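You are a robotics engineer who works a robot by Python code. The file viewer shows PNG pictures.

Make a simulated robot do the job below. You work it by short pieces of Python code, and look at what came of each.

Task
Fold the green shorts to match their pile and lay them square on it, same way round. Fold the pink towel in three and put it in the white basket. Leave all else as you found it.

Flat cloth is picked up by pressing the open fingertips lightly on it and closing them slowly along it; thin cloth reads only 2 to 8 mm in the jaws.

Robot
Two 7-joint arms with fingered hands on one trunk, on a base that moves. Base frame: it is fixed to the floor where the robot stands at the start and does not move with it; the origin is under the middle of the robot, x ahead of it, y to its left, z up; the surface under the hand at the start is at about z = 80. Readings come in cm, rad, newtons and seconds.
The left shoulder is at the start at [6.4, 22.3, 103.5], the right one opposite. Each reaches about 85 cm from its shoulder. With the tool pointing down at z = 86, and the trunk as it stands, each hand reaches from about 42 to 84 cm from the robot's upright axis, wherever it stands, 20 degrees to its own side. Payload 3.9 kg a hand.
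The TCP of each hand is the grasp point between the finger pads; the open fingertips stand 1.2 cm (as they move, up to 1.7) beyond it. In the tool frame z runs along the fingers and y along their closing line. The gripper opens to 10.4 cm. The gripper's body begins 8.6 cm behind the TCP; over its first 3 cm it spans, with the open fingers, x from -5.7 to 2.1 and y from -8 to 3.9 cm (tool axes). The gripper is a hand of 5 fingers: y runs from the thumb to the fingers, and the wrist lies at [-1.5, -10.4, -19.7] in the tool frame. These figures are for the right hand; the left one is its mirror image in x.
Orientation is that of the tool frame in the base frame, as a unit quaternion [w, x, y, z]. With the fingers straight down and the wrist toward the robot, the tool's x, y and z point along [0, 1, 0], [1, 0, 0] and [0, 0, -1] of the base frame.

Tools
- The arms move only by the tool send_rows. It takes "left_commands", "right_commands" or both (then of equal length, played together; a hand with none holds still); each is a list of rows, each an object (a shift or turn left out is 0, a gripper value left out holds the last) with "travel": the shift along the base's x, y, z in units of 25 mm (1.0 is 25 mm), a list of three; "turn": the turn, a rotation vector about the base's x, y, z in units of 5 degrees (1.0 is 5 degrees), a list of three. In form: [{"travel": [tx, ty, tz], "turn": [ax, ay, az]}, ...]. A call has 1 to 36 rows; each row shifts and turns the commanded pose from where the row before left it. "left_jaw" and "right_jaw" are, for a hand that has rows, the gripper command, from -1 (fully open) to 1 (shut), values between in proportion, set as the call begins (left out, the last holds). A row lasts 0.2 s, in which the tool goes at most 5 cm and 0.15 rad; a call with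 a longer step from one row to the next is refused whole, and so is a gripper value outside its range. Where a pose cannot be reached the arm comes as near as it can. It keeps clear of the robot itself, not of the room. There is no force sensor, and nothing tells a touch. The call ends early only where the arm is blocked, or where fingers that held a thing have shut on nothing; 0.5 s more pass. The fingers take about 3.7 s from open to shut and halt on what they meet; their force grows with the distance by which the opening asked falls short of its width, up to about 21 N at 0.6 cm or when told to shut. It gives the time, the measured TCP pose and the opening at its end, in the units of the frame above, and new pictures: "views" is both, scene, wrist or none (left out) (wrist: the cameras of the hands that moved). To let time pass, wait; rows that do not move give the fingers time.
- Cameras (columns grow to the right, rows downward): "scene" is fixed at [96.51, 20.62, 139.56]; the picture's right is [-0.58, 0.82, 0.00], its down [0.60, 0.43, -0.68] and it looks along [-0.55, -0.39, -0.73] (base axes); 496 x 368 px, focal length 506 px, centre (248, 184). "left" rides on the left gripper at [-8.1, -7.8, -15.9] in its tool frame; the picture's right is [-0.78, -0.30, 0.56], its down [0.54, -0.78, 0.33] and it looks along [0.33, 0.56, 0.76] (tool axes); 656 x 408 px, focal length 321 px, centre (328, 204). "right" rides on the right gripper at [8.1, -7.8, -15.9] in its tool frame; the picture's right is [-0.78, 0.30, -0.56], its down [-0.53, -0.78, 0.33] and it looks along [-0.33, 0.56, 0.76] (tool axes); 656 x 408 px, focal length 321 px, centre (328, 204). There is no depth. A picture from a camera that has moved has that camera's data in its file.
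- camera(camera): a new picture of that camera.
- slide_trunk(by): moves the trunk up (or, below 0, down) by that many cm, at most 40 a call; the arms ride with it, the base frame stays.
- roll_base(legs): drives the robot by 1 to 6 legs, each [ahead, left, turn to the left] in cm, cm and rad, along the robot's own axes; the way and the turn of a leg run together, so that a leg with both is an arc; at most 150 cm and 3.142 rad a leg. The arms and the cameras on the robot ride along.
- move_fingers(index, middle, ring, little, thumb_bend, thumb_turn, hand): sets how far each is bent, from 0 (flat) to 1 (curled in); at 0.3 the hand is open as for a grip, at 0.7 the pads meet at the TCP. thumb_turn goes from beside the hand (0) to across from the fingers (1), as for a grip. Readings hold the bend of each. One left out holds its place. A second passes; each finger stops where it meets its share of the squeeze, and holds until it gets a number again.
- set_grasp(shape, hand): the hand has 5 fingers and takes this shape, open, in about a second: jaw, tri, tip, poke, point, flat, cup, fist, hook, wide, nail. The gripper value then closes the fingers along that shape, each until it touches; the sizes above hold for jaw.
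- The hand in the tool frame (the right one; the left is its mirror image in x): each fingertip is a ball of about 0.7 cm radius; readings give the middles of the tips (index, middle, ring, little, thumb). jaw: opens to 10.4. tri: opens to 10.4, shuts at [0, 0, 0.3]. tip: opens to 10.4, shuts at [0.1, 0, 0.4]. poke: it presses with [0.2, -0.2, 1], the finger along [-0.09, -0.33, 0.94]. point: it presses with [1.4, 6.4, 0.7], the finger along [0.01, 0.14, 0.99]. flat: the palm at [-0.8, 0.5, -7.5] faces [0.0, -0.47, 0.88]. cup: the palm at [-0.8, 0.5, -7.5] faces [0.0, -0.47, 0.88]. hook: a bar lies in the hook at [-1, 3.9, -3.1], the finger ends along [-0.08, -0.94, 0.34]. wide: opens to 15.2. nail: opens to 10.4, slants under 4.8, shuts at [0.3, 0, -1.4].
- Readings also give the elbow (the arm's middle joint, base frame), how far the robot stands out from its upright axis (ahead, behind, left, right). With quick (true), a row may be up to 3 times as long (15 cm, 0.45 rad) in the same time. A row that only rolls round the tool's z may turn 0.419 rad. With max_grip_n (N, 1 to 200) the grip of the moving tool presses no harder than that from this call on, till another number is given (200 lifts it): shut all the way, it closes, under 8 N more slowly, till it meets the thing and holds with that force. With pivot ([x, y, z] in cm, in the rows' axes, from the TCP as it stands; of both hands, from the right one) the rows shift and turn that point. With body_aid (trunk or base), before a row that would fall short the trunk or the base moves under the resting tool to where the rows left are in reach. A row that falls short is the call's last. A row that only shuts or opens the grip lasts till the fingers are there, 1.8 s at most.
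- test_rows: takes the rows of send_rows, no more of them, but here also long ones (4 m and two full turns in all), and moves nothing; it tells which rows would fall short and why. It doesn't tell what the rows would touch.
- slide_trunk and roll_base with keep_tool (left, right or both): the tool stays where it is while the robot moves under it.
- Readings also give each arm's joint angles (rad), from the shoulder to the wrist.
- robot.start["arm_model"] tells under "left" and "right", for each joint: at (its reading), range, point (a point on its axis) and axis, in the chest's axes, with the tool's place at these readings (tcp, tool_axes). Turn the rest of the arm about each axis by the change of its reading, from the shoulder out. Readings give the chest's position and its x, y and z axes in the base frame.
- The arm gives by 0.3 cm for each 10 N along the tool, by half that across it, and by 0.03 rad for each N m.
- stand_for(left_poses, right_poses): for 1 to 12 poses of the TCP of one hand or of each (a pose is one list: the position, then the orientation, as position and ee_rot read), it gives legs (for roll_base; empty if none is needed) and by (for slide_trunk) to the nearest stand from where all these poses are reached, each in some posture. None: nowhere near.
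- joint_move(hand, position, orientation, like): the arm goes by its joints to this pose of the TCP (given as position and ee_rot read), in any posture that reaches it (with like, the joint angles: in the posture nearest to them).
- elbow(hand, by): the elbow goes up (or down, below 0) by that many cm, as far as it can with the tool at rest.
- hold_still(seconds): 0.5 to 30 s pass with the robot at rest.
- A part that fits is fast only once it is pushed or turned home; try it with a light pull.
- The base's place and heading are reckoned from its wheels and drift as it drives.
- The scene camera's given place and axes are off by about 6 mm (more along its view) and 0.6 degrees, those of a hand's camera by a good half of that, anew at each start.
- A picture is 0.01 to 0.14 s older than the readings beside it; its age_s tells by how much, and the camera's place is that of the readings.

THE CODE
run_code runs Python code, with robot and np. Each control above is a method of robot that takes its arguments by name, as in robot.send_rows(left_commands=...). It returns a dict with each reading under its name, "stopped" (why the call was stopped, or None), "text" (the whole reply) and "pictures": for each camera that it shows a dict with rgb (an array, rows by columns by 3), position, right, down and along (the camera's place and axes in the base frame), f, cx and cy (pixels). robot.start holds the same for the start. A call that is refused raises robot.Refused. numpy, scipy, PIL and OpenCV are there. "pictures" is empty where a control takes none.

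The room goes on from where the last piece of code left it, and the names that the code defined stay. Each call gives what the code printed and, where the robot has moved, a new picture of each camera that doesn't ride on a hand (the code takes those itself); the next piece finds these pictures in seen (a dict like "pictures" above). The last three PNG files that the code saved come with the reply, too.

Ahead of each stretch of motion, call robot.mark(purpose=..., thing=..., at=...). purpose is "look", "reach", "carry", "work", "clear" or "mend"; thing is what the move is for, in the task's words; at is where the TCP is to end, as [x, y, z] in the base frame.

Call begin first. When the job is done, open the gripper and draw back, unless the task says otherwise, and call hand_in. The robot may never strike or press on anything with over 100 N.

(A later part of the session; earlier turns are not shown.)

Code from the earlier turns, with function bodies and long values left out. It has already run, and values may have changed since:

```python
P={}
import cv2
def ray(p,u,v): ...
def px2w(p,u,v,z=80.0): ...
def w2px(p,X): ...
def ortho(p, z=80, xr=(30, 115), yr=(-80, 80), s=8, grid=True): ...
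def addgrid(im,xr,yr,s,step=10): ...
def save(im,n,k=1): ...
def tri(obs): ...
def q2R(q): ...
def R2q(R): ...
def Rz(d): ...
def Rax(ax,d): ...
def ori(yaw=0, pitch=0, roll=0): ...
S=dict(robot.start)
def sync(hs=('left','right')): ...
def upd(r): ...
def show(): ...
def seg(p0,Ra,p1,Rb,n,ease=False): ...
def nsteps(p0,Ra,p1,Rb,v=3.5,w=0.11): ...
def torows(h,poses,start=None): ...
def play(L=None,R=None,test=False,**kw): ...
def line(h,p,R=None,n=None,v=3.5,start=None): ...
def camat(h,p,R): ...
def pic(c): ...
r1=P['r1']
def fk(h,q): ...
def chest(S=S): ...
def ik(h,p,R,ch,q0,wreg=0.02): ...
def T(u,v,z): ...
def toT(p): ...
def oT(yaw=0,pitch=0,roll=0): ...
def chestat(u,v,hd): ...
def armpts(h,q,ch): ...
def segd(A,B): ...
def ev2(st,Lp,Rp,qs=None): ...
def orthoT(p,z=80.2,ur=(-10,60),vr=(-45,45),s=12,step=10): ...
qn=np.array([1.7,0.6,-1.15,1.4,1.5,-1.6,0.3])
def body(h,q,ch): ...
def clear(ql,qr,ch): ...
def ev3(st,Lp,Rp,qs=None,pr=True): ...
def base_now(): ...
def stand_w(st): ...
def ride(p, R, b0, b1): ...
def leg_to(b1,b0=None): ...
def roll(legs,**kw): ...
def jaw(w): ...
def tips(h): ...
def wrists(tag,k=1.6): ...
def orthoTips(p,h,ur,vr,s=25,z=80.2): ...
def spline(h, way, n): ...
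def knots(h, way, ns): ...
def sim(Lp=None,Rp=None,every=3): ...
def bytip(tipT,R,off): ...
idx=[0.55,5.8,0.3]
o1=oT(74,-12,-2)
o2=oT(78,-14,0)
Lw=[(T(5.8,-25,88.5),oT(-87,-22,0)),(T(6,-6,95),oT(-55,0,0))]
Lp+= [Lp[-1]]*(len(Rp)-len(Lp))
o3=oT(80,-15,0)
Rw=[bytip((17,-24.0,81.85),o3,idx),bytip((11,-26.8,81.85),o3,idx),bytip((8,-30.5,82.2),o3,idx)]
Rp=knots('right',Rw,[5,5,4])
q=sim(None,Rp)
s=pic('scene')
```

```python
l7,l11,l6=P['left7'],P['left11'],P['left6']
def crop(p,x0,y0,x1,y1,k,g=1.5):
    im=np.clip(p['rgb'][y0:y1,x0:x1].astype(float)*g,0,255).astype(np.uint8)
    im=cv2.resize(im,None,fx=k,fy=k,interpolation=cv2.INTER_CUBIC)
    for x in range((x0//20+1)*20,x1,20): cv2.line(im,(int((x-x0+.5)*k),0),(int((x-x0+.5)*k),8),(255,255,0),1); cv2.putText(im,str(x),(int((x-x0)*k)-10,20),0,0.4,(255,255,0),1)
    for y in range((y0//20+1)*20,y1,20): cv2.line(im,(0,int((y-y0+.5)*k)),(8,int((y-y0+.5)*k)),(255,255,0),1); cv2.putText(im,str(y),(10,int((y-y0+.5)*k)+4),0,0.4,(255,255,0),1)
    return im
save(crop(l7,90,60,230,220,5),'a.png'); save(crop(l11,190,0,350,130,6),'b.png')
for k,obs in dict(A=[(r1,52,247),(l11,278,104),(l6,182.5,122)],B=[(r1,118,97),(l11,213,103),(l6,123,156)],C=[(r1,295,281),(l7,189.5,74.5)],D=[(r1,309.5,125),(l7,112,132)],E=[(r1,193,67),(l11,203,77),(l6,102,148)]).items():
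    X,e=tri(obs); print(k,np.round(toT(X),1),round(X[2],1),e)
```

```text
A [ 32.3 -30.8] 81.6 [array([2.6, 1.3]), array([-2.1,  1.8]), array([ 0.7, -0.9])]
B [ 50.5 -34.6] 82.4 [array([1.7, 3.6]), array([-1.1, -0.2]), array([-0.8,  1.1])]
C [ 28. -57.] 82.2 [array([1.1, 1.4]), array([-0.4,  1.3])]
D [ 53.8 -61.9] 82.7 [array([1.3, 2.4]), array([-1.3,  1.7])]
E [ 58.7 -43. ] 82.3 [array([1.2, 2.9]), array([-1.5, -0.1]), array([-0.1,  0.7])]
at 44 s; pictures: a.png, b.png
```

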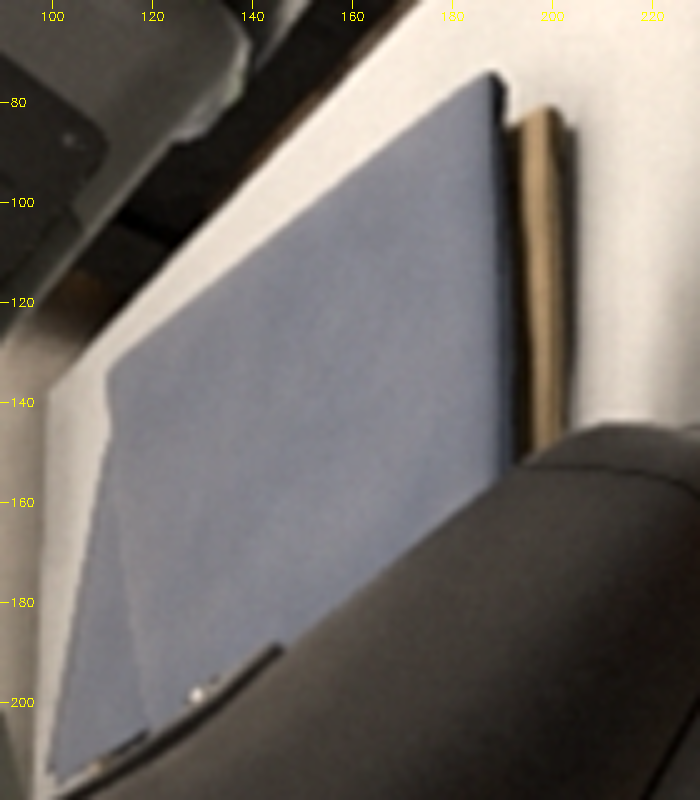

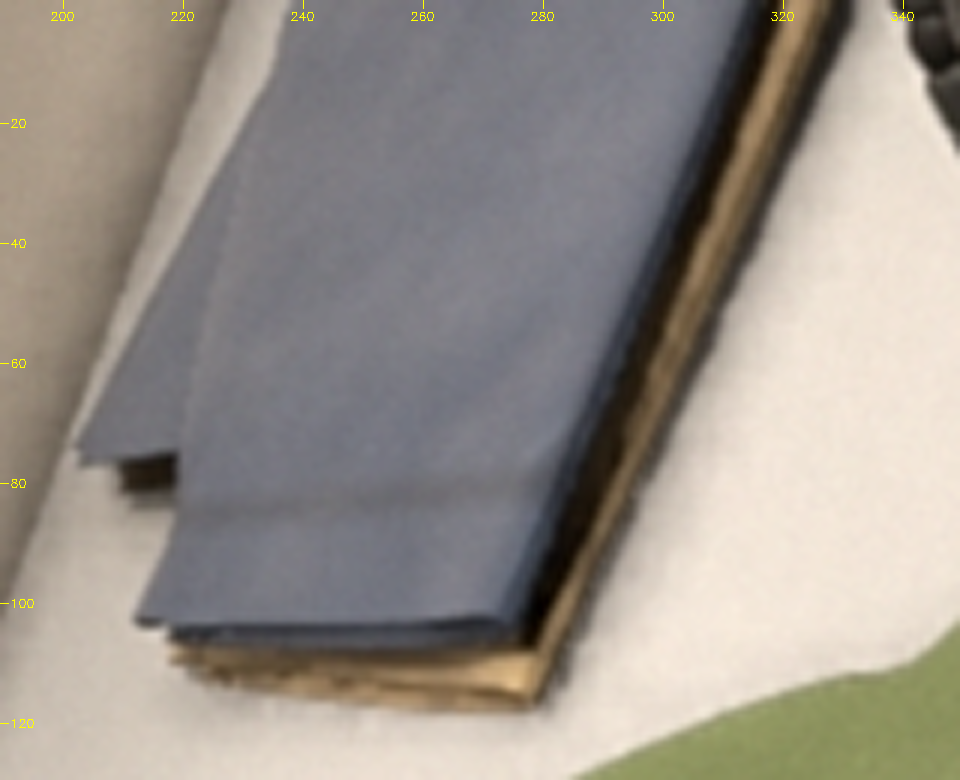

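```python
PC=np.array([28.0,-56.7]); pa=np.radians(-10.5); pf=np.array([np.cos(pa),np.sin(pa)]); pw=np.array([-pf[1],pf[0]])
def PT(s_,w,z): x=PC+s_*pf+w*pw; return T(x[0],x[1],z)
def test_at(st,Lposes,Rposes):
    b1=stand_w(st); b0=base_now()
    L=[ride(p,R,b1,b0) for p,R in Lposes]; R_=[ride(p,R,b1,b0) for p,R in Rposes]
    r=robot.test_rows(left_commands=torows('left',L),right_commands=torows('right',R_))
    return '\n'.join(l for l in r['text'].split('\n') if 'fingertips' not in l)
for Lo,Ro in [((50,10,0),(70,25,-12)),((45,5,0),(65,25,-15)),((55,0,0),(75,20,-12))]:
    print(Lo,Ro)
    for st in [(-32,-62,15),(-32,-70,15),(-32,-70,25),(-32,-78,25),(-32,-62,22)]:
        Lf,Rf=(PT(3.8,2,85),oT(*Lo)),(PT(24.3,2,85),oT(*Ro))
        e=ev3(st,Lf,Rf)
        print('    ',test_at(st,[(PT(3.8,15,100),oT(*Lo)),Lf],[(PT(24.3,15,100),oT(*Ro)),Rf])[:260])
```

```text
(50, 10, 0) (70, 25, -12)
(-32, -62, 15) errs 0.0 1.1 clr -0.5 qL [ 1.74 -0.35 -1.57  0.76  0.74 -1.68  1.68] qR [ 1.63  0.19 -0.86  0.13  1.89 -0.9  -1.47]
     right hand would fall short: row 1, 2 (row 1: the arm is stretched; short by 7.9 cm and 0.087 rad; the last pose is in reach with the trunk moved by -15.0 cm; with body_aid the robot looks for a place from which the rows are in reach)
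(-32, -70, 15) errs 0.0 2.1 clr 0.7 qL [ 1.71 -0.1  -1.52  1.02  0.69 -1.7   1.66] qR [ 1.63  0.06 -0.77  0.13  1.73 -0.77 -1.38]
     right hand would fall short: row 1, 2 (row 1: the arm is stretched; short by 11.3 cm and 0.122 rad; the last pose is in reach with the trunk moved by -15.0 cm; with body_aid the robot looks for a place from which the rows are in reach)
(-32, -70, 25) errs 0.3 0.0 clr 1.9 qL [ 1.74 -0.38 -1.57  0.73  0.73 -1.54  1.56] qR [ 1.52  0.39 -0.82  0.46  1.7  -0.82 -1.17]
     right hand would fall short: row 1, 2 (row 1: the arm is stretched; short by 6.4 cm and 0.07 rad; another posture of the arm reaches the last pose; with body_aid the robot looks for a place from which the rows are in reach)
(-32, -78, 25) errs 0.0 0.9 clr 1.2 qL [ 1.71 -0.19 -1.52  0.87  0.68 -1.53  1.5 ] qR [ 1.64  0.16 -1.05  0.13  1.97 -0.71 -1.3 ]
     right hand would fall short: row 1, 2 (row 1: the arm is stretched; short by 10.8 cm and 0.122 rad; the last pose is in reach with the trunk moved by -10.0 cm; with body_aid the robot looks for a place from which the rows are in reach)
(-32, -62, 22) errs 2.4 0.0 clr 4.0 qL [ 1.74 -0.38 -1.57  0.85  0.73 -1.59  1.69] qR [ 1.5   0.46 -0.76  0.48  1.73 -0.92 -1.25]
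     left hand would fall short: row 2 (row 2: the arm would meet the robot's body; short by 9.9 cm and 0.0 rad; no clear posture reaches the last pose from here; it does with the base 0.0 cm ahead and -10.0 to the left; it does with the tool turned by [-0.017, -0.
(45, 5, 0) (65, 25, -15)
(-32, -62, 15) errs 0.0 0.0 clr 0.9 qL [ 1.74 -0.29 -1.52  0.82  0.78 -1.63  1.59] qR [ 1.54  0.27 -0.83  0.39  1.68 -0.78 -1.22]
     right hand would fall short: row 1, 2 (row 1: joint 4 at its end (1 is at the shoulder); short by 5.8 cm and 0.07 rad; another posture of the arm reaches the last pose; with body_aid the robot looks for a place from which the rows are in reach)
(-32, -70, 15) errs 0.0 0.8 clr 0.8 qL [ 1.71 -0.05 -1.47  1.04  0.73 -1.65  1.56] qR [ 1.63  0.04 -0.81  0.13  1.69 -0.68 -1.3 ]
     right hand would fall short: row 1, 2 (row 1: the arm is stretched; short by 9.5 cm and 0.105 rad; the last pose is in reach with the trunk moved by -10.0 cm; with body_aid the robot looks for a place from which the rows are in reach)
(-32, -70, 25) errs 0.0 0.0 clr 2.2 qL [ 1.75 -0.36 -1.53  0.72  0.8  -1.49  1.45] qR [ 1.48  0.5  -1.01  0.72  1.6  -0.64 -0.85]
     right hand would fall short: row 1, 2 (row 1: the arm is stretched; short by 4.5 cm and 0.052 rad; another posture of the arm reaches the last pose; with body_aid the robot looks for a place from which the rows are in reach)
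(-32, -78, 25) errs 0.0 0.0 clr 2.2 qL [ 1.72 -0.15 -1.48  0.87  0.76 -1.47  1.39] qR [ 1.57  0.22 -0.94  0.36  1.59 -0.61 -0.99]
     right hand would fall short: row 1, 2 (row 1: the arm is stretched; short by 9.1 cm and 0.105 rad; another posture of the arm reaches the last pose; with body_aid the robot looks for a place from which the rows are in reach)
(-32, -62, 22) errs 1.7 0.0 clr 3.5 qL [ 1.76 -0.38 -1.57  0.8   0.84 -1.52  1.59] qR [ 1.44  0.57 -0.92  0.76  1.68 -0.72 -0.98]
     left hand would fall short: row 2 (row 2: joint 2 at its end (1 is at the shoulder); short by 4.8 cm and 0.0 rad; no clear posture reaches the last pose from here; it does with the base 10.0 cm ahead and 0.0 to the left; it does with the tool turned by [-0.035
(55, 0, 0) (75, 20, -12)
(-32, -62, 15) errs 0.2 2.2 clr 0.6 qL [ 1.78 -0.38 -1.57  0.59  0.95 -1.64  1.64] qR [ 1.65  0.18 -0.79  0.13  1.73 -0.96 -1.46]
     right hand would fall short: row 1, 2 (row 1: the arm is stretched; short by 10.1 cm and 0.105 rad; the last pose is in reach with the trunk moved by -5.0 cm; with body_aid the robot looks for a place from which the rows are in reach)
(-32, -70, 15) errs 0.0 3.3 clr 0.7 qL [ 1.77 -0.13 -1.54  0.85  0.92 -1.66  1.64] qR [ 1.65  0.06 -0.78  0.13  1.66 -0.83 -1.38]
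     right hand would fall short: row 1, 2 (row 1: the arm is stretched; short by 13.4 cm and 0.122 rad; the last pose is in reach with the trunk moved by -10.0 cm; with body_aid the robot looks for a place from which the rows are in reach)
(-32, -70, 25) errs 1.2 0.6 clr 1.9 qL [ 1.78 -0.38 -1.57  0.63  0.94 -1.52  1.54] qR [ 1.66  0.27 -0.91  0.13  1.82 -0.94 -1.39]
     left hand would fall short: row 1, 2 (row 1: the arm is stretched; short by 1.1 cm and 0.07 rad; no clear posture reaches the last pose from here; it does with the base 10.0 cm ahead and 0.0 to the left; it does with the tool turned by [-0.017, -0.262, 0.0] ra
(-32, -78, 25) errs 0.0 2.2 clr 0.7 qL [ 1.76 -0.27 -1.51  0.61  0.89 -1.5   1.42] qR [ 1.65  0.15 -0.9   0.13  1.74 -0.79 -1.3 ]
     left hand would fall short: row 1 (row 1: the arm is stretched; short by 1.5 cm and 0.087 rad; another posture of the arm reaches the last pose; with body_aid the robot looks for a place from which the rows are in reach)
right hand would fall short: row 1, 2 (
(-32, -62, 22) errs 3.0 0.5 clr 3.9 qL [ 1.78 -0.38 -1.57  0.76  0.94 -1.56  1.7 ] qR [ 1.66  0.33 -0.85  0.13  1.81 -1.04 -1.47]
     left hand would fall short: row 1, 2 (row 1: the arm is stretched; short by 1.1 cm and 0.087 rad; no clear posture reaches the last pose from here; it does with the base 10.0 cm ahead and 0.0 to the left; it does with the tool turned by [0.017, -0.524, 0.0] ra
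at 44 s; pictures: scene
```

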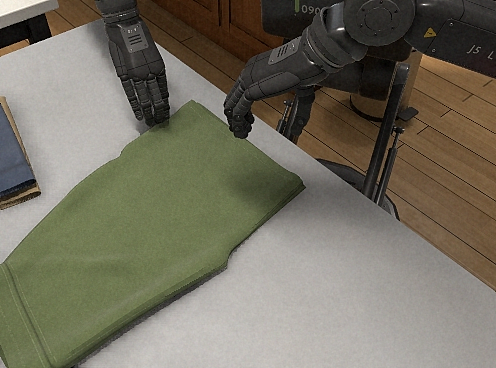

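```python
l8,r11=P['left8'],P['right11']
X,e=tri([(l7,803/1.6,227/1.6),(l8,770/1.6,157/1.6),(l11,1017/1.6,295/1.6)]); print(X,e)
b=base_now()
def orthoB(p,z,s=8):
    H=W=int(90*s); xs=45-(np.arange(H)+.5)/s; ys=45-(np.arange(W)+.5)/s
    M=Rz(np.degrees(b[2]))[:2,:2]
    XY=b[:2]+xs[:,None,None]*M[:,0]+ys[None,:,None]*M[:,1]
    X=np.concatenate([XY,np.full((H,W,1),z)],-1); uv=w2px(p,X); a=(X-p['position'])@p['along']; uv[a<1]=-100
    im=cv2.remap(p['rgb'],uv[...,0].astype(np.float32),uv[...,1].astype(np.float32),cv2.INTER_CUBIC)
    return addgrid(np.clip(im*1.8,0,255).astype(np.uint8),(-45,45),(-45,45),s)
z=X[2]
save(np.concatenate([orthoB(l8,z),orthoB(l11,z)],1),'a.png'); save(orthoB(r11,z),'b.png')
```

```text
[ 22.45429358 -32.23399943  26.44704485] [array([ 0.4, -0.9]), array([ 0. , -0.3]), array([-1.5,  1. ])]
at 44 s; pictures: a.png, b.png
```

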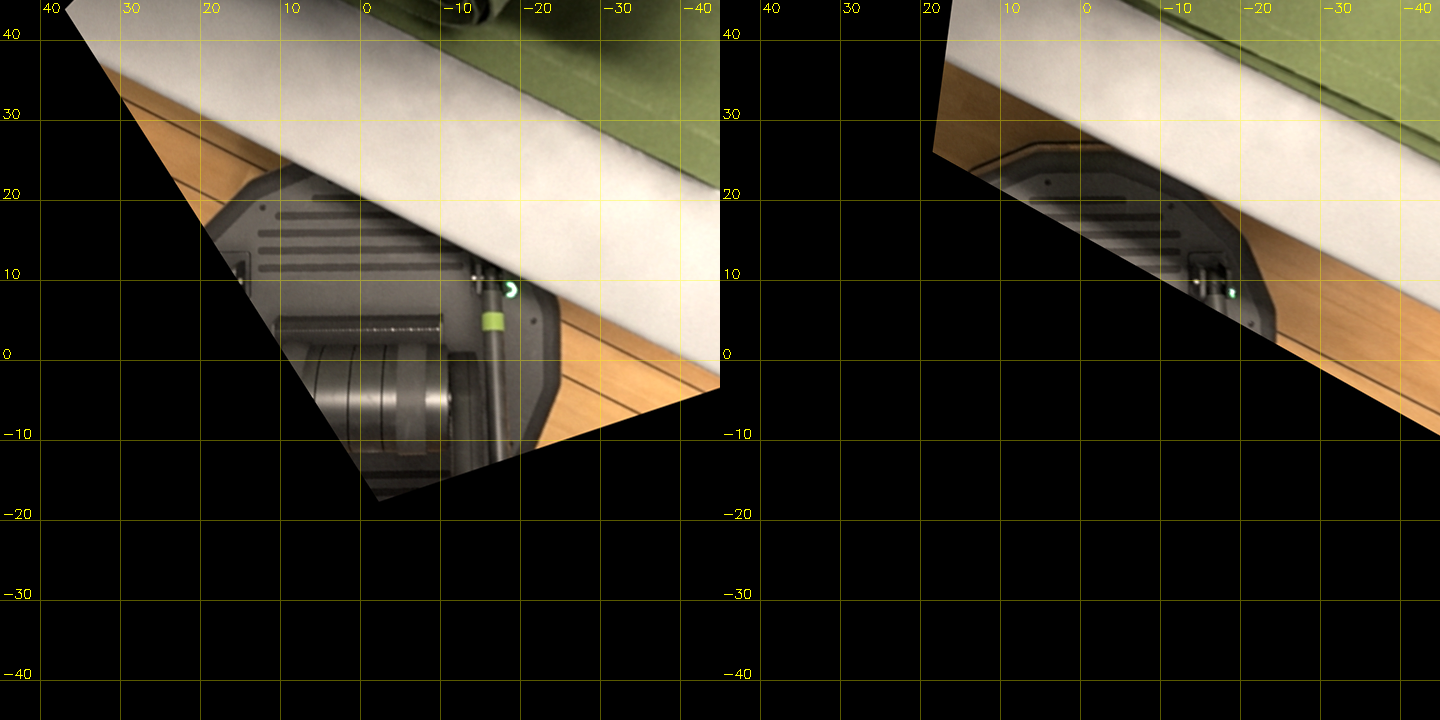

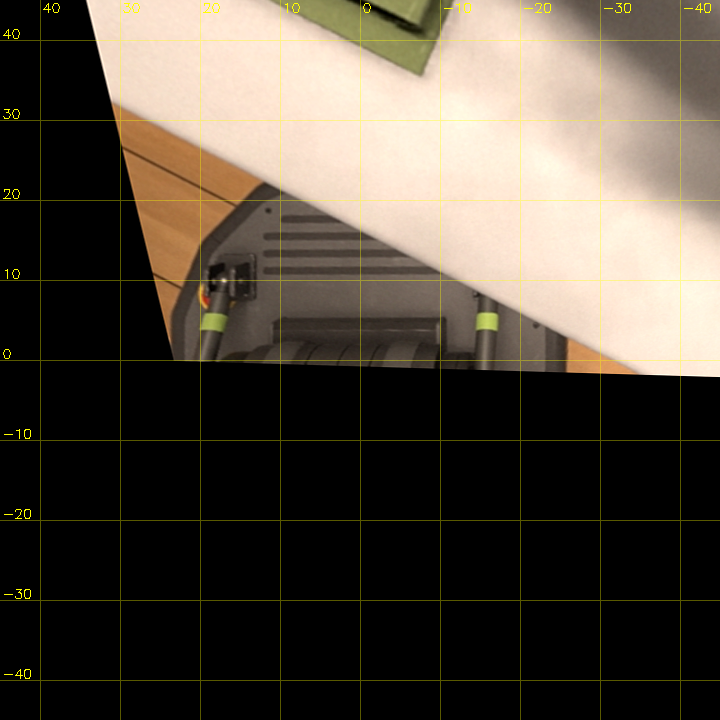

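```python
oL2,oR2=oT(-14,0,0),oT(5,0,0)
UF=20.9
Lw=[(T(10,-3,92),oT(-45,0,0)),(T(UF,-4.2,84.6),oL2)]
Rw=[(T(10,-34,89),oT(62,-8,0)),(T(UF,-24.5,84.6),oR2)]
Lp,Rp=knots('left',Lw,[4,10]),knots('right',Rw,[4,10])
play(Lp,Rp,test=True); sim(Lp,Rp)
play(Lp+[(T(UF,-4.2,81.2),oL2),(T(UF,-4.2,111),oL2)],Rp+[(T(UF,-24.5,81.2),oR2),(T(UF,-24.5,111),oR2)],test=True);
```

```text
every row is in reach
left fingertips at the last pose, as now bent (base frame): [[69.3, -10.2, 84.2], [70.1, -8.7, 84.2], [71.0, -7.3, 84.6], [71.8, -6.1, 85.8], [63.8, -6.7, 84.3]]
right fingertips at the last pose, as now bent (base frame): [[67.6, -28.1, 84.3], [67.6, -29.7, 84.2], [67.4, -31.4, 84.6], [66.9, -32.9, 86.4], [56.0, -27.0, 84.4]]
2  l err 0.0 elb [-19.  25. 106.] wr [  3.   5. 112.] r err 0.0 elb [  0. -70. 104.] wr [  8. -42. 110.] clr 20.7
5  l err 0.0 elb [-18.  24. 105.] wr [  5.   5. 110.] r err 0.0 elb [  2. -69. 103.] wr [  7. -40. 110.] clr 20.7
8  l err 0.0 elb [-16.  23. 104.] wr [  7.   4. 108.] r err 0.0 elb [  6. -65. 101.] wr [  8. -36. 109.] clr 15.2
11  l err 0.0 elb [-14.  21. 104.] wr [  9.   2. 106.] r err 0.0 elb [ 10. -60.  99.] wr [  9. -31. 107.] clr 7.1
13  l err 0.0 elb [-12.  19. 103.] wr [ 11.  -0. 104.] r err 0.0 elb [ 12. -56.  98.] wr [ 11. -27. 104.] clr 1.0
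every row is in reach
left fingertips at the last pose, as now bent (base frame): [[69.3, -10.2, 110.6], [70.1, -8.7, 110.6], [71.0, -7.3, 111.0], [71.8, -6.1, 112.2], [63.8, -6.7, 110.7]]
right fingertips at the last pose, as now bent (base frame): [[67.6, -28.1, 110.7], [67.6, -29.7, 110.6], [67.4, -31.4, 111.0], [66.9, -32.9, 112.8], [56.0, -27.0, 110.8]]
at 44 s; pictures: scene
```

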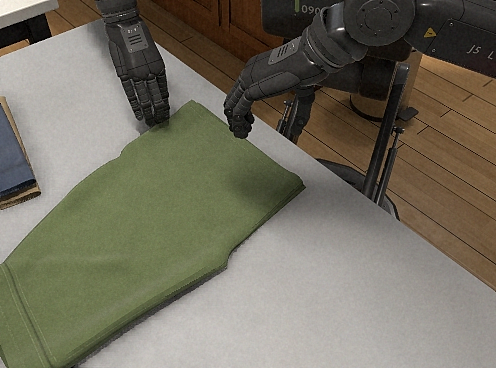

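```python
robot.mark(purpose='reach',thing='green shorts',at=[float(x) for x in Lw[-1][0]])
r=play(Lp,Rp,left_jaw=jaw(6.2),right_jaw=jaw(6.2)); show()
wrists('12')
a=orthoTips(P['left12'],'left',(5,55),(-22,8),s=16,z=80.7); b=orthoTips(P['right12'],'right',(5,55),(-40,-5),s=16,z=80.7)
save(np.concatenate([a,b],1),'c.png')
```

```text
t 47.6 stopped None base [9.66, -16.03, 0.226] chest [12.68, -15.6, 104.14] trunk [-16.2, 23.0]
left [66.7, -8.29, 84.53] cmd [66.73 -8.35 84.6 ] rot err 0.007 w 6.22 q [1.751, 0.321, -1.527, 1.56, 1.208, -1.059, 0.618] elb [40.1, 22.5, 103.3]
right [61.86, -27.86, 84.64] cmd [ 61.95 -28.08  84.6 ] rot err 0.006 w 6.13 q [1.452, 0.958, -1.176, 2.25, 0.852, -1.78, 1.484] elb [46.3, -57.0, 98.0]
at 48 s; pictures: scene, a.png, b.png, c.png
```

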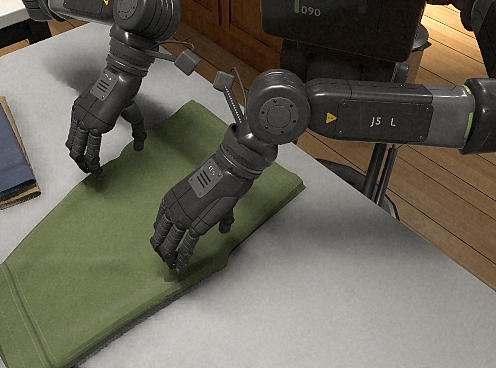

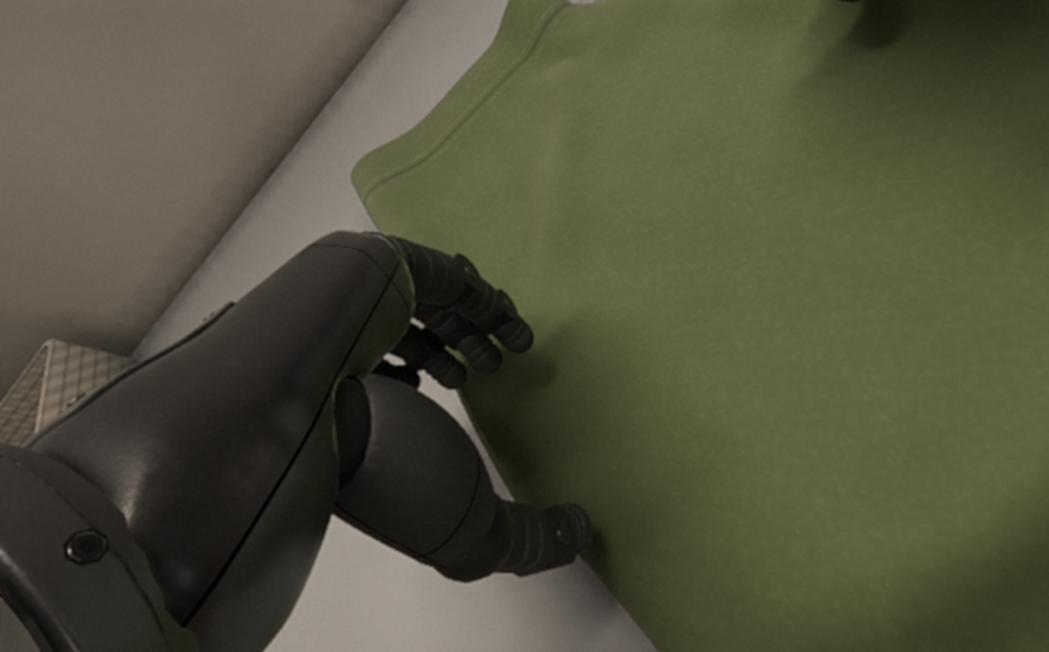

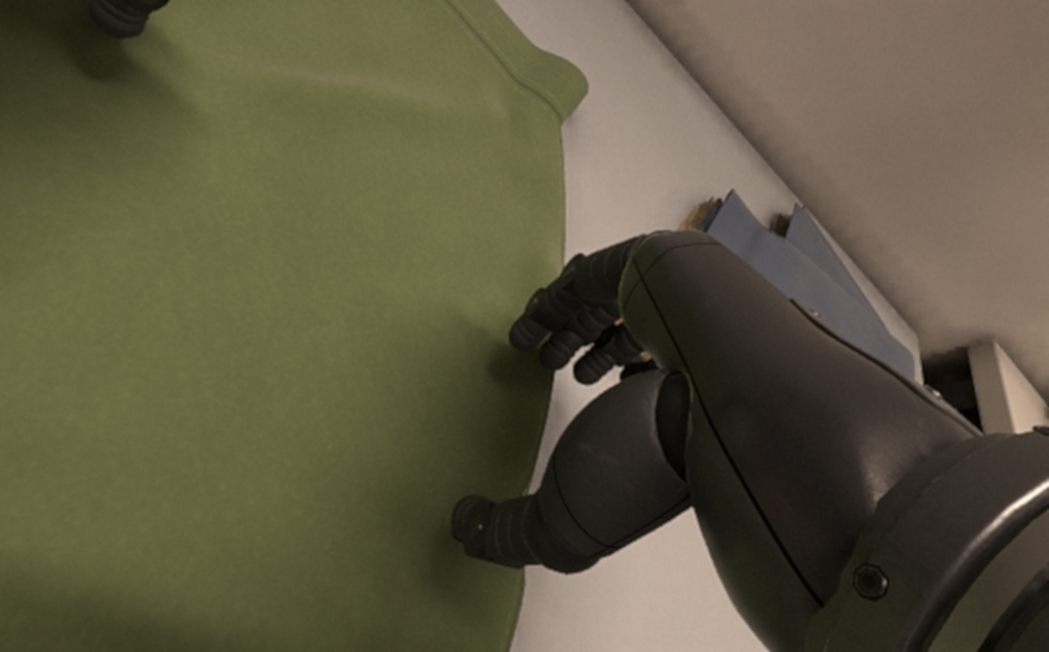

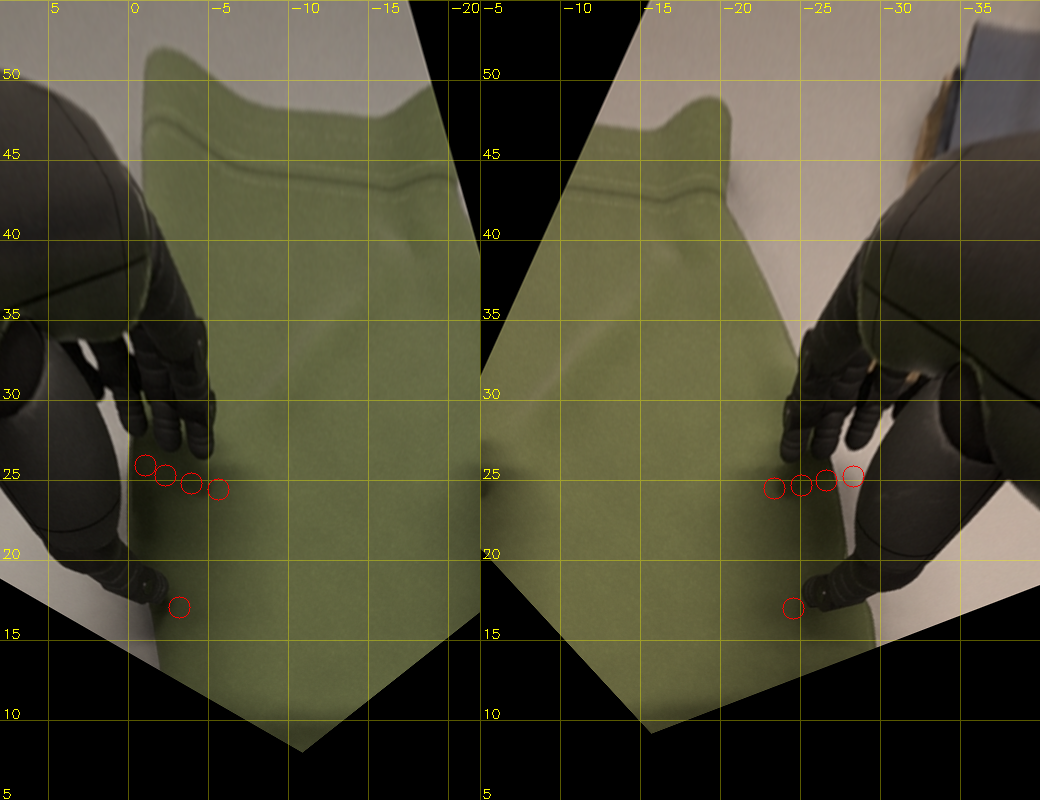

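```python
gL=T(UF+0.1,-4.3,81.2); gR=T(UF+0.1,-24.5,81.2)
robot.mark(purpose='reach',thing='green shorts',at=[float(x) for x in gL])
r=play(line('left',gL,oL2,n=5),line('right',gR,oR2,n=5)); show()
print(tips('left')[[0,1,4]],tips('right')[[0,1,4]])
lagL=S['left_position'][2]-81.2; lagR=S['right_position'][2]-81.2
gL[2]-=max(0,0.38-lagL); gR[2]-=max(0,0.38-lagR)
robot.mark(purpose='work',thing='green shorts',at=[float(x) for x in gL])
r=play([(gL,oL2)]*13,[(gR,oR2)]*13,left_jaw=1,right_jaw=1); show()
for h in ['left','right']: print(h,S[h+'_fingertips'],S[h+'_bend'])
wrists('13')
```

```text
t 49.3 stopped None base [9.66, -16.03, 0.226] chest [12.43, -15.62, 104.37] trunk [-16.2, 23.0]
left [66.86, -8.38, 81.54] cmd [66.8  -8.47 81.2 ] rot err 0.006 w 6.22 q [1.702, 0.312, -1.569, 1.543, 1.152, -1.002, 0.634] elb [40.1, 22.2, 101.9]
right [62.04, -27.93, 81.49] cmd [ 62.05 -28.1   81.2 ] rot err 0.007 w 6.13 q [1.375, 0.963, -1.218, 2.232, 0.761, -1.714, 1.494] elb [45.6, -57.2, 96.8]
[[24.61 -5.72 81.22]
 [24.95 -4.01 81.16]
 [17.22 -3.26 81.23]] [[ 24.66 -23.42  81.16]
 [ 24.84 -25.09  81.17]
 [ 17.09 -24.58  81.23]]
t 54.8 stopped None base [9.66, -16.03, 0.226] chest [12.43, -15.6, 104.35] trunk [-16.2, 23.0]
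left [66.89, -8.46, 81.65] cmd [66.8  -8.47 81.16] rot err 0.007 w 0.0 q [1.703, 0.309, -1.567, 1.541, 1.152, -1.005, 0.635] elb [40.2, 22.1, 102.0]
right [62.07, -27.75, 81.57] cmd [ 62.05 -28.1   81.11] rot err 0.011 w 0.18 q [1.375, 0.962, -1.216, 2.232, 0.759, -1.71, 1.494] elb [45.7, -57.2, 96.8]
left [[-1.09, 0.46, 0.37], [1.01, 0.52, 0.49], [2.79, 0.1, 0.1], [4.23, 0.15, -1.2], [-0.23, -1.39, 0.48]] [0.69, 0.7, 0.71, 0.72, 0.67, 1.0]
right [[0.08, 0.67, 0.45], [-0.99, 0.51, 0.42], [-2.82, 0.12, -0.06], [-4.27, 0.14, -1.25], [0.2, -1.18, 0.24]] [0.68, 0.7, 0.71, 0.72, 0.65, 1.0]
at 55 s; pictures: scene, a.png, b.png
```

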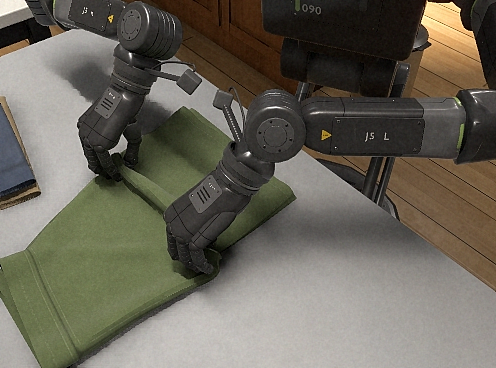

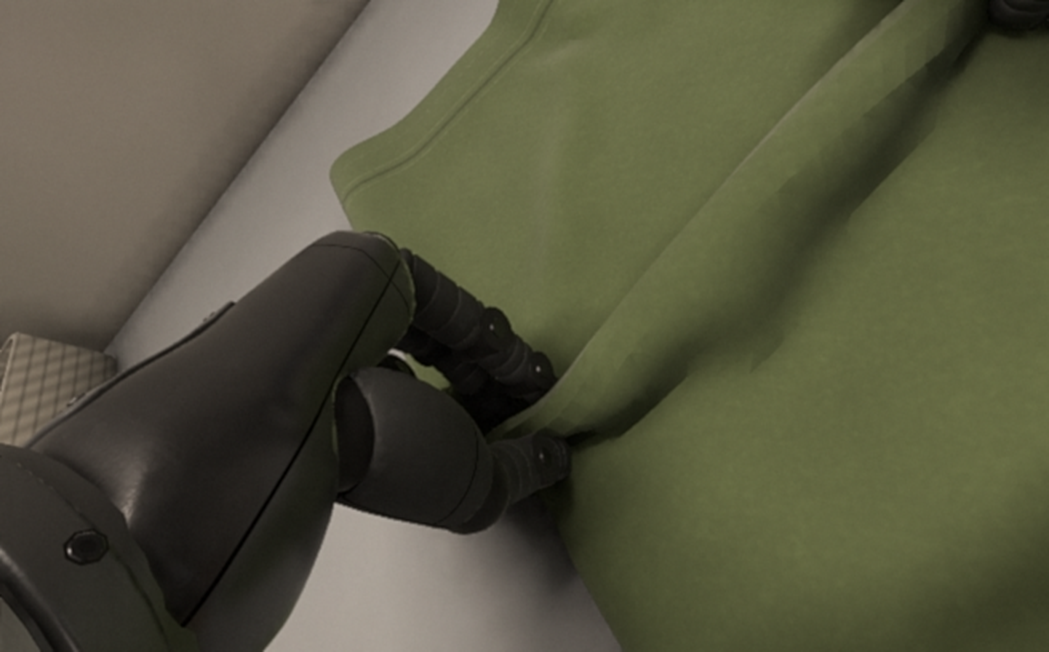

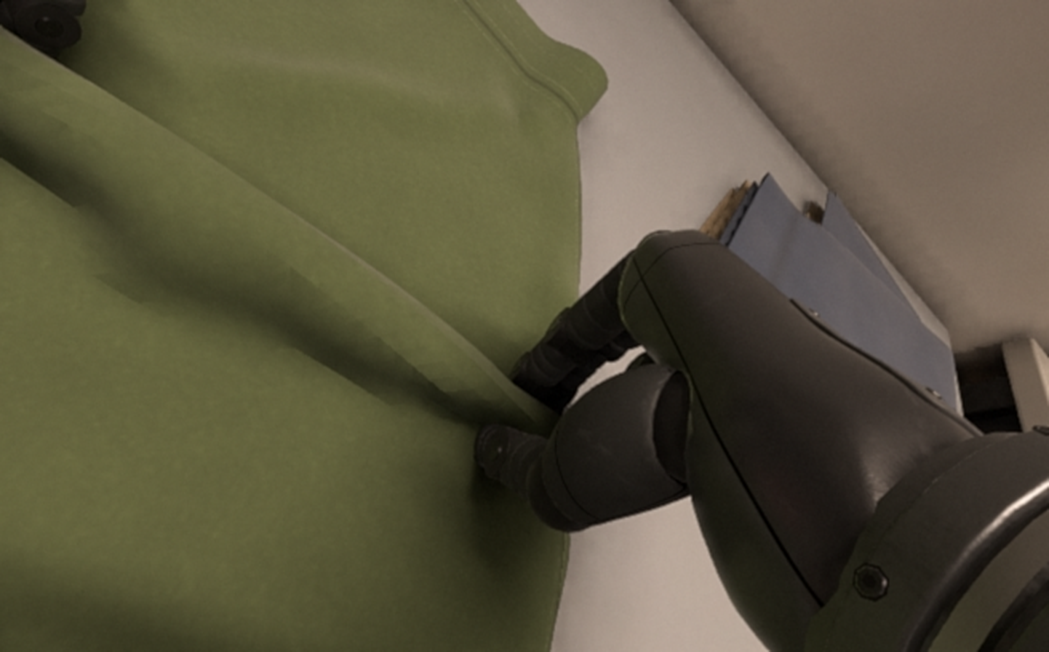

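```python
sL,sR=4.0,24.2
stA=(-31.5,-53,24); stB=(-31.5,-66.5,24)
def report(st,Ls,Rs):
    qs=(qn,qn)
    for a,b_ in zip(Ls,Rs):
        e=ev3(st,a,b_,qs); qs=(e[3],e[4]); ch=chestat(*st)
        A=armpts('right',e[4],ch); print('      R elbow',np.round(np.r_[toT(A[1]),A[1][2]]),'wrist',np.round(np.r_[toT(A[2]),A[2][2]]))
    print(test_at(st,Ls,Rs)[:500])
Ls=[(PT(sL-4,31,109),oT(48,25,0)),(PT(sL-3,24,99),oT(46,18,0)),(PT(sL-2.4,18,88.5),oT(45,10,0))]
Rs=[(PT(sR-4,31,109),oT(55,38,-15)),(PT(sR-3,24,99),oT(58,33,-15)),(PT(sR-2.4,18,88.5),oT(62,28,-15))]
report(stA,Ls,Rs)
report(stB,[(PT(sL,4.7,88.5),oT(45,10,0)),(PT(sL,2,84.7),oT(45,12,0))],[(PT(sR,4.7,88.5),oT(62,28,-15)),(PT(sR,2,84.7),oT(62,28,-15))])
```

```text
(-31.5, -53, 24) errs 0.0 0.2 clr -0.8 qL [ 2.01 -0.16 -1.28  0.83  0.52 -1.63  1.2 ] qR [ 1.95  0.03 -0.99  0.13  1.47 -0.55 -0.67]
      R elbow [ 12. -57. 111.] wrist [ 39. -44. 118.]
(-31.5, -53, 24) errs 0.0 2.2 clr -0.8 qL [ 1.92 -0.23 -1.42  0.87  0.66 -1.62  1.38] qR [ 1.86  0.12 -0.89  0.05  1.64 -0.71 -1.03]
      R elbow [ 14. -60. 108.] wrist [ 43. -51. 111.]
(-31.5, -53, 24) errs 0.0 2.9 clr 0.2 qL [ 1.77 -0.35 -1.47  0.78  0.69 -1.56  1.46] qR [ 1.71  0.22 -0.8   0.05  1.74 -0.82 -1.31]
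      R elbow [ 15. -63. 103.] wrist [ 45. -58. 102.]
every row is in reach
(-31.5, -66.5, 24) errs 0.0 0.0 clr 2.0 qL [ 1.8  -0.35 -1.53  0.78  0.75 -1.55  1.49] qR [ 1.49  0.53 -0.99  0.83  1.49 -0.61 -0.67]
      R elbow [ 15. -87.  97.] wrist [ 41. -71. 101.]
(-31.5, -66.5, 24) errs 0.3 0.0 clr 2.1 qL [ 1.72 -0.38 -1.57  0.81  0.68 -1.54  1.58] qR [ 1.4   0.6  -0.96  0.9   1.53 -0.57 -0.73]
      R elbow [ 14. -89.  95.] wrist [ 40. -74.  97.]
every row is in reach
at 55 s; pictures: scene
```

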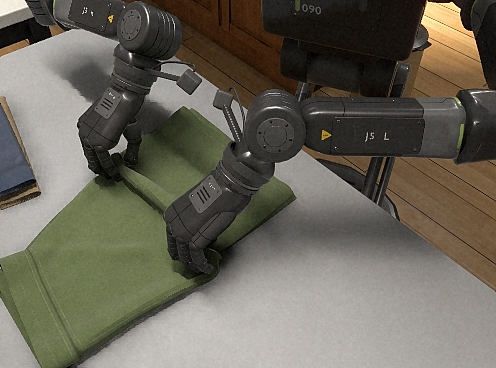

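```python
stA=(-31.5,-54,24); stB=(-31.5,-68,24)
bA=stand_w(stA); b0=base_now()
HL=(PT(sL-4,31,109),oT(45,22,0)); HR=(PT(sR-4,31,109),oT(58,36,-14))
K5L,K5R=ride(*HL,bA,b0),ride(*HR,bA,b0)
print(toT(K5L[0]),toT(K5R[0]))
half=10.1
def pair(cu,cv,z,rot):
    d=np.array([-np.sin(np.radians(rot)),np.cos(np.radians(rot))])*half
    return T(cu+d[0],cv+d[1],z),T(cu-d[0],cv-d[1],z)
k1=pair(21,-14.4,87,0);k2=pair(24.5,-13.5,101,0);k3=pair(29.5,-11,109,18);k4=pair(37,-5.5,109.5,50)
Lw=[(k1[0],oT(-14,0,0)),(k2[0],oT(-14,5,0)),(k3[0],oT(0,12,0)),(k4[0],oT(24,18,0)),K5L]
Rw=[(k1[1],oT(5,0,0)),(k2[1],oT(5,8,0)),(k3[1],oT(19,18,-2)),(k4[1],oT(41,28,-8)),K5R]
ns=[4,7,6,7,8]
Lp,Rp=knots('left',Lw,ns),knots('right',Rw,ns)
play(Lp,Rp,test=True); sim(Lp,Rp,every=4)
def handpts(h,p,R):
    sg=1 if h=='right' else -1
    return {k:p+R@(np.array(v)*[sg,1,1]) for k,v in dict(cam=[8.6,-8.6,-17],palm=[-1.5,-1,-9],mid=[-1.5,-6,-14.5],wr=[-1.5,-10.4,-19.7],thumb=[1,-4,-6]).items()}
def gaps(a,b_):
    A,B=handpts('left',*a),handpts('right',*b_)
    d=sorted((round(float(np.linalg.norm(A[i]-B[j])),1),i,j) for i in A for j in B); return d[:3]
for i in range(0,len(Lp),4): print(i,gaps(Lp[i],Rp[i]), round(np.linalg.norm(Lp[i][0]-Rp[i][0]),1))
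print(gaps(Lp[-1],Rp[-1]))
```

```text
[31.08976264  5.56410508] [51.09556706  2.7698629 ]
right hand would fall short: row 32 (row 32: the arm is stretched; short by 1.6 cm and 0.035 rad; no clear posture reaches the last pose from here; it does with the base 10.0 cm ahead and 0.0 to the left; with body_aid the robot looks for a place from which the rows are in reach)
left fingertips at the last pose, as now bent (base frame): [[80.1, -1.7, 108.8], [78.9, 0.1, 108.7], [77.5, 1.3, 108.9], [76.4, 2.2, 110.2], [78.1, -1.9, 108.1]]
right fingertips at the last pose, as now bent (base frame): [[98.2, -7.8, 109.1], [98.8, -8.8, 109.2], [99.5, -10.6, 109.6], [99.7, -11.9, 110.9], [97.0, -9.0, 108.1]]
3  l err 0.0 elb [-12.  19. 105.] wr [ 11.  -0. 107.] r err 0.0 elb [ 12. -56.  99.] wr [ 11. -27. 107.] clr 0.9
7  l err 0.0 elb [-12.  18. 108.] wr [ 12.   0. 114.] r err 0.0 elb [ 14. -55. 102.] wr [ 11. -27. 114.] clr 1.2
11  l err 0.0 elb [-11.  16. 112.] wr [ 13.   1. 121.] r err 0.0 elb [ 14. -53. 106.] wr [ 12. -26. 120.] clr 1.3
15  l err 0.0 elb [-12.  15. 115.] wr [ 12.   0. 126.] r err 0.0 elb [ 14. -52. 108.] wr [ 16. -27. 125.] clr 1.5
19  l err 0.0 elb [-11.  14. 116.] wr [ 13.  -2. 126.] r err 0.0 elb [ 15. -50. 107.] wr [ 23. -26. 124.] clr 1.1
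23  l err 0.0 elb [-10.  12. 117.] wr [ 14.  -4. 125.] r err 0.0 elb [ 16. -45. 107.] wr [ 30. -23. 122.] clr 1.5
27  l err 0.0 elb [ -9.   9. 117.] wr [ 16.  -6. 124.] r err 0.0 elb [ 15. -38. 107.] wr [ 35. -19. 120.] clr 2.2
31  l err 0.0 elb [ -8.   7. 117.] wr [ 18.  -6. 123.] r err 1.0 elb [ 11. -27. 111.] wr [ 37. -13. 118.] clr 0.8
0 [(6.2, 'cam', 'cam'), (16.0, 'mid', 'cam'), (16.6, 'cam', 'wr')] 20.2
4 [(6.3, 'cam', 'cam'), (16.1, 'mid', 'cam'), (16.6, 'cam', 'wr')] 20.2
8 [(6.6, 'cam', 'cam'), (16.6, 'mid', 'cam'), (17.0, 'cam', 'wr')] 20.3
12 [(6.6, 'cam', 'cam'), (16.7, 'mid', 'cam'), (17.0, 'cam', 'mid')] 20.1
16 [(7.0, 'cam', 'cam'), (16.4, 'mid', 'cam'), (16.6, 'thumb', 'cam')] 20.2
20 [(6.5, 'cam', 'cam'), (14.4, 'thumb', 'cam'), (14.8, 'mid', 'cam')] 20.0
24 [(7.2, 'cam', 'cam'), (12.1, 'thumb', 'cam'), (13.6, 'mid', 'cam')] 20.2
28 [(8.4, 'cam', 'cam'), (9.6, 'thumb', 'cam'), (11.7, 'palm', 'cam')] 20.3
[(7.4, 'thumb', 'cam'), (9.8, 'palm', 'cam'), (9.9, 'cam', 'cam')]
at 55 s; pictures: scene
```

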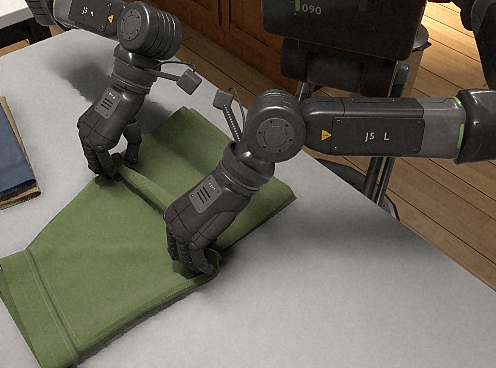

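```python
HL=(PT(sL-6,31,108.5),oT(45,22,0)); HR=(PT(sR-6,31,108.5),oT(55,38,-12))
K5L,K5R=ride(*HL,bA,b0),ride(*HR,bA,b0)
k4=pair(36,-5.5,109.3,50)
Lw=[(k1[0],oT(-14,0,0)),(k2[0],oT(-15,5,0)),(k3[0],oT(-1,12,0)),(k4[0],oT(23,18,0)),K5L]
Rw=[(k1[1],oT(5,0,0)),(k2[1],oT(6,8,0)),(k3[1],oT(20,18,-2)),(k4[1],oT(41,29,-7)),K5R]
Lp,Rp=knots('left',Lw,ns),knots('right',Rw,ns)
t=play(Lp,Rp,test=True); print(gaps(Lp[-1],Rp[-1]))
robot.mark(purpose='work',thing='green shorts',at=[float(x) for x in k2[0]])
r=play(Lp[:11],Rp[:11]); show()
for h in ['left','right']: print(h,S[h+'_fingertips'],S[h+'_bend'])
wrists('14')
```

```text
every row is in reach
left fingertips at the last pose, as now bent (base frame): [[78.2, -0.9, 108.4], [77.1, 0.8, 108.3], [75.6, 2.0, 108.5], [74.5, 3.0, 109.7], [76.2, -1.2, 107.6]]
right fingertips at the last pose, as now bent (base frame): [[96.3, -7.1, 108.6], [96.9, -8.2, 108.7], [97.5, -9.9, 109.1], [97.7, -11.3, 110.3], [95.1, -8.2, 107.6]]
[(7.1, 'thumb', 'cam'), (9.5, 'palm', 'cam'), (10.2, 'cam', 'cam')]
t 57.6 stopped None base [9.66, -16.03, 0.226] chest [12.69, -15.62, 104.22] trunk [-16.2, 23.0]
left [70.49, -8.3, 100.98] cmd [ 70.41  -8.42 101.  ] rot err 0.006 w 0.0 q [1.977, 0.237, -1.372, 1.306, 1.445, -1.185, 0.393] elb [40.4, 19.9, 110.9]
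right [65.64, -27.81, 101.0] cmd [ 65.66 -28.05 101.  ] rot err 0.009 w 0.09 q [1.943, 0.902, -1.237, 2.066, 1.091, -1.841, 1.335] elb [47.6, -55.4, 108.1]
left [[-1.09, 0.46, 0.37], [1.01, 0.52, 0.49], [2.79, 0.1, 0.1], [4.23, 0.15, -1.2], [-0.23, -1.39, 0.48]] [0.69, 0.7, 0.71, 0.72, 0.67, 1.0]
right [[0.4, 0.72, 0.45], [-0.99, 0.51, 0.42], [-2.82, 0.12, -0.06], [-4.27, 0.14, -1.25], [0.39, -1.19, 0.26]] [0.67, 0.7, 0.71, 0.72, 0.65, 1.0]
at 58 s; pictures: scene, a.png, b.png
```

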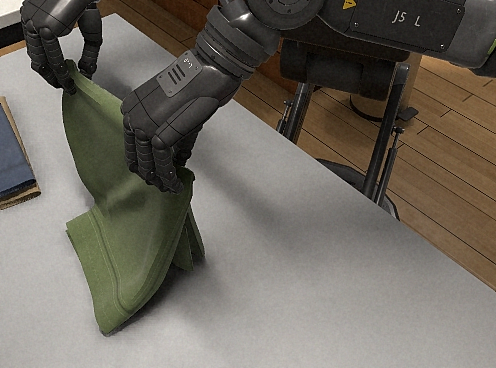

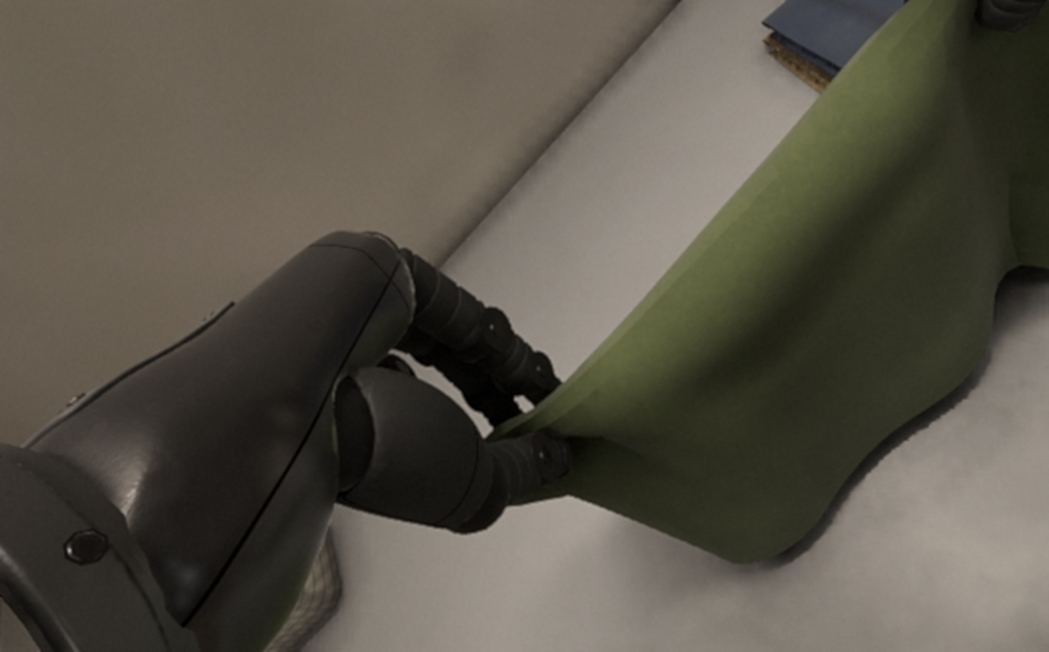

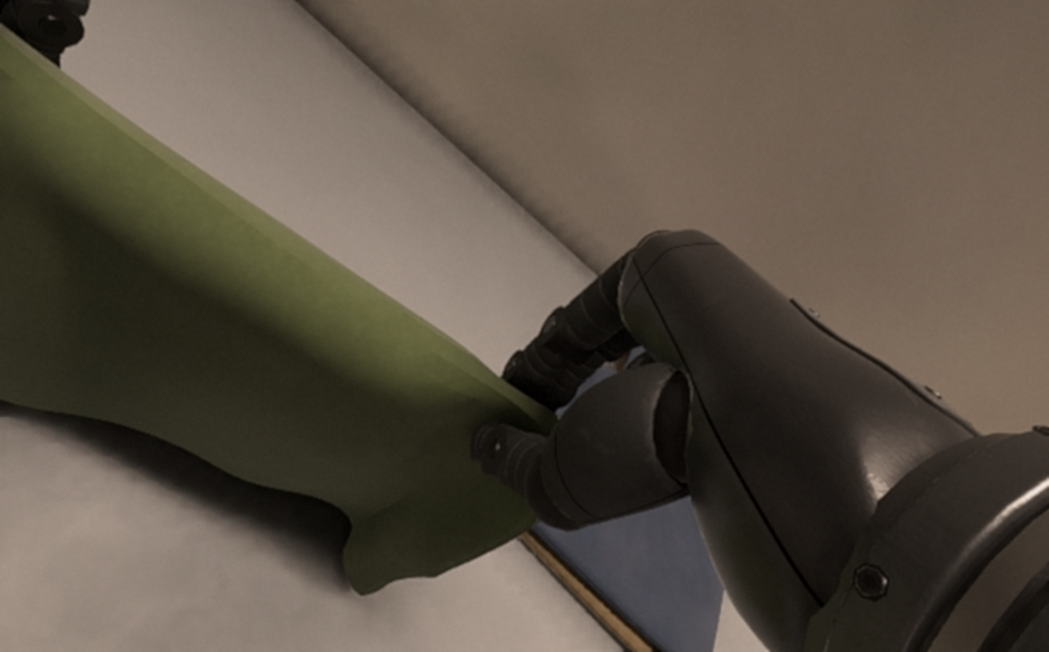

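```python
robot.mark(purpose='carry',thing='green shorts',at=[float(x) for x in HL[0]])
r=play(Lp[11:],Rp[11:]); show()
if not r['stopped']:
    P['s15a']=pic('scene'); save(P['s15a']['rgb'],'c.png',2)
    r=roll([leg_to(bA)]); show(); print(bA,toT(S['left_position']),toT(S['right_position']))
wrists('15')
```

```text
t 63.2 stopped None base [9.66, -16.03, 0.226] chest [12.8, -15.49, 104.18] trunk [-16.2, 23.0]
left [77.24, -0.32, 108.58] cmd [ 77.07  -0.52 108.5 ] rot err 0.005 w 0.0 q [2.189, 0.005, -1.611, 1.049, 0.944, -1.546, 1.353] elb [40.6, 12.1, 117.1]
right [95.85, -7.56, 108.49] cmd [ 95.85  -7.94 108.5 ] rot err 0.006 w 0.0 q [1.876, 0.187, -1.091, 0.546, 1.271, -0.604, -0.248] elb [53.6, -33.2, 108.2]
roll took 3.299999999999997 None
t 66.5 stopped None base [4.32, -44.58, 0.181] chest [7.34, -44.25, 104.18] trunk [-16.1, 23.0]
left [72.41, -32.32, 108.56] cmd [ 72.41 -32.32 108.56] rot err 0.000 w 0.0 q [2.189, 0.005, -1.613, 1.051, 0.942, -1.548, 1.356] elb [36.5, -18.0, 117.1]
right [90.68, -40.44, 108.51] cmd [ 90.68 -40.44 108.51] rot err 0.000 w 0.0 q [1.874, 0.187, -1.087, 0.546, 1.276, -0.6, -0.26] elb [47.2, -63.9, 108.1]
[  4.08555437 -44.42891747   0.18151424] [ 32.06138009 -26.16464994] [ 51.72846153 -29.76092686]
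at 67 s; pictures: scene, c.png, a.png, b.png
```

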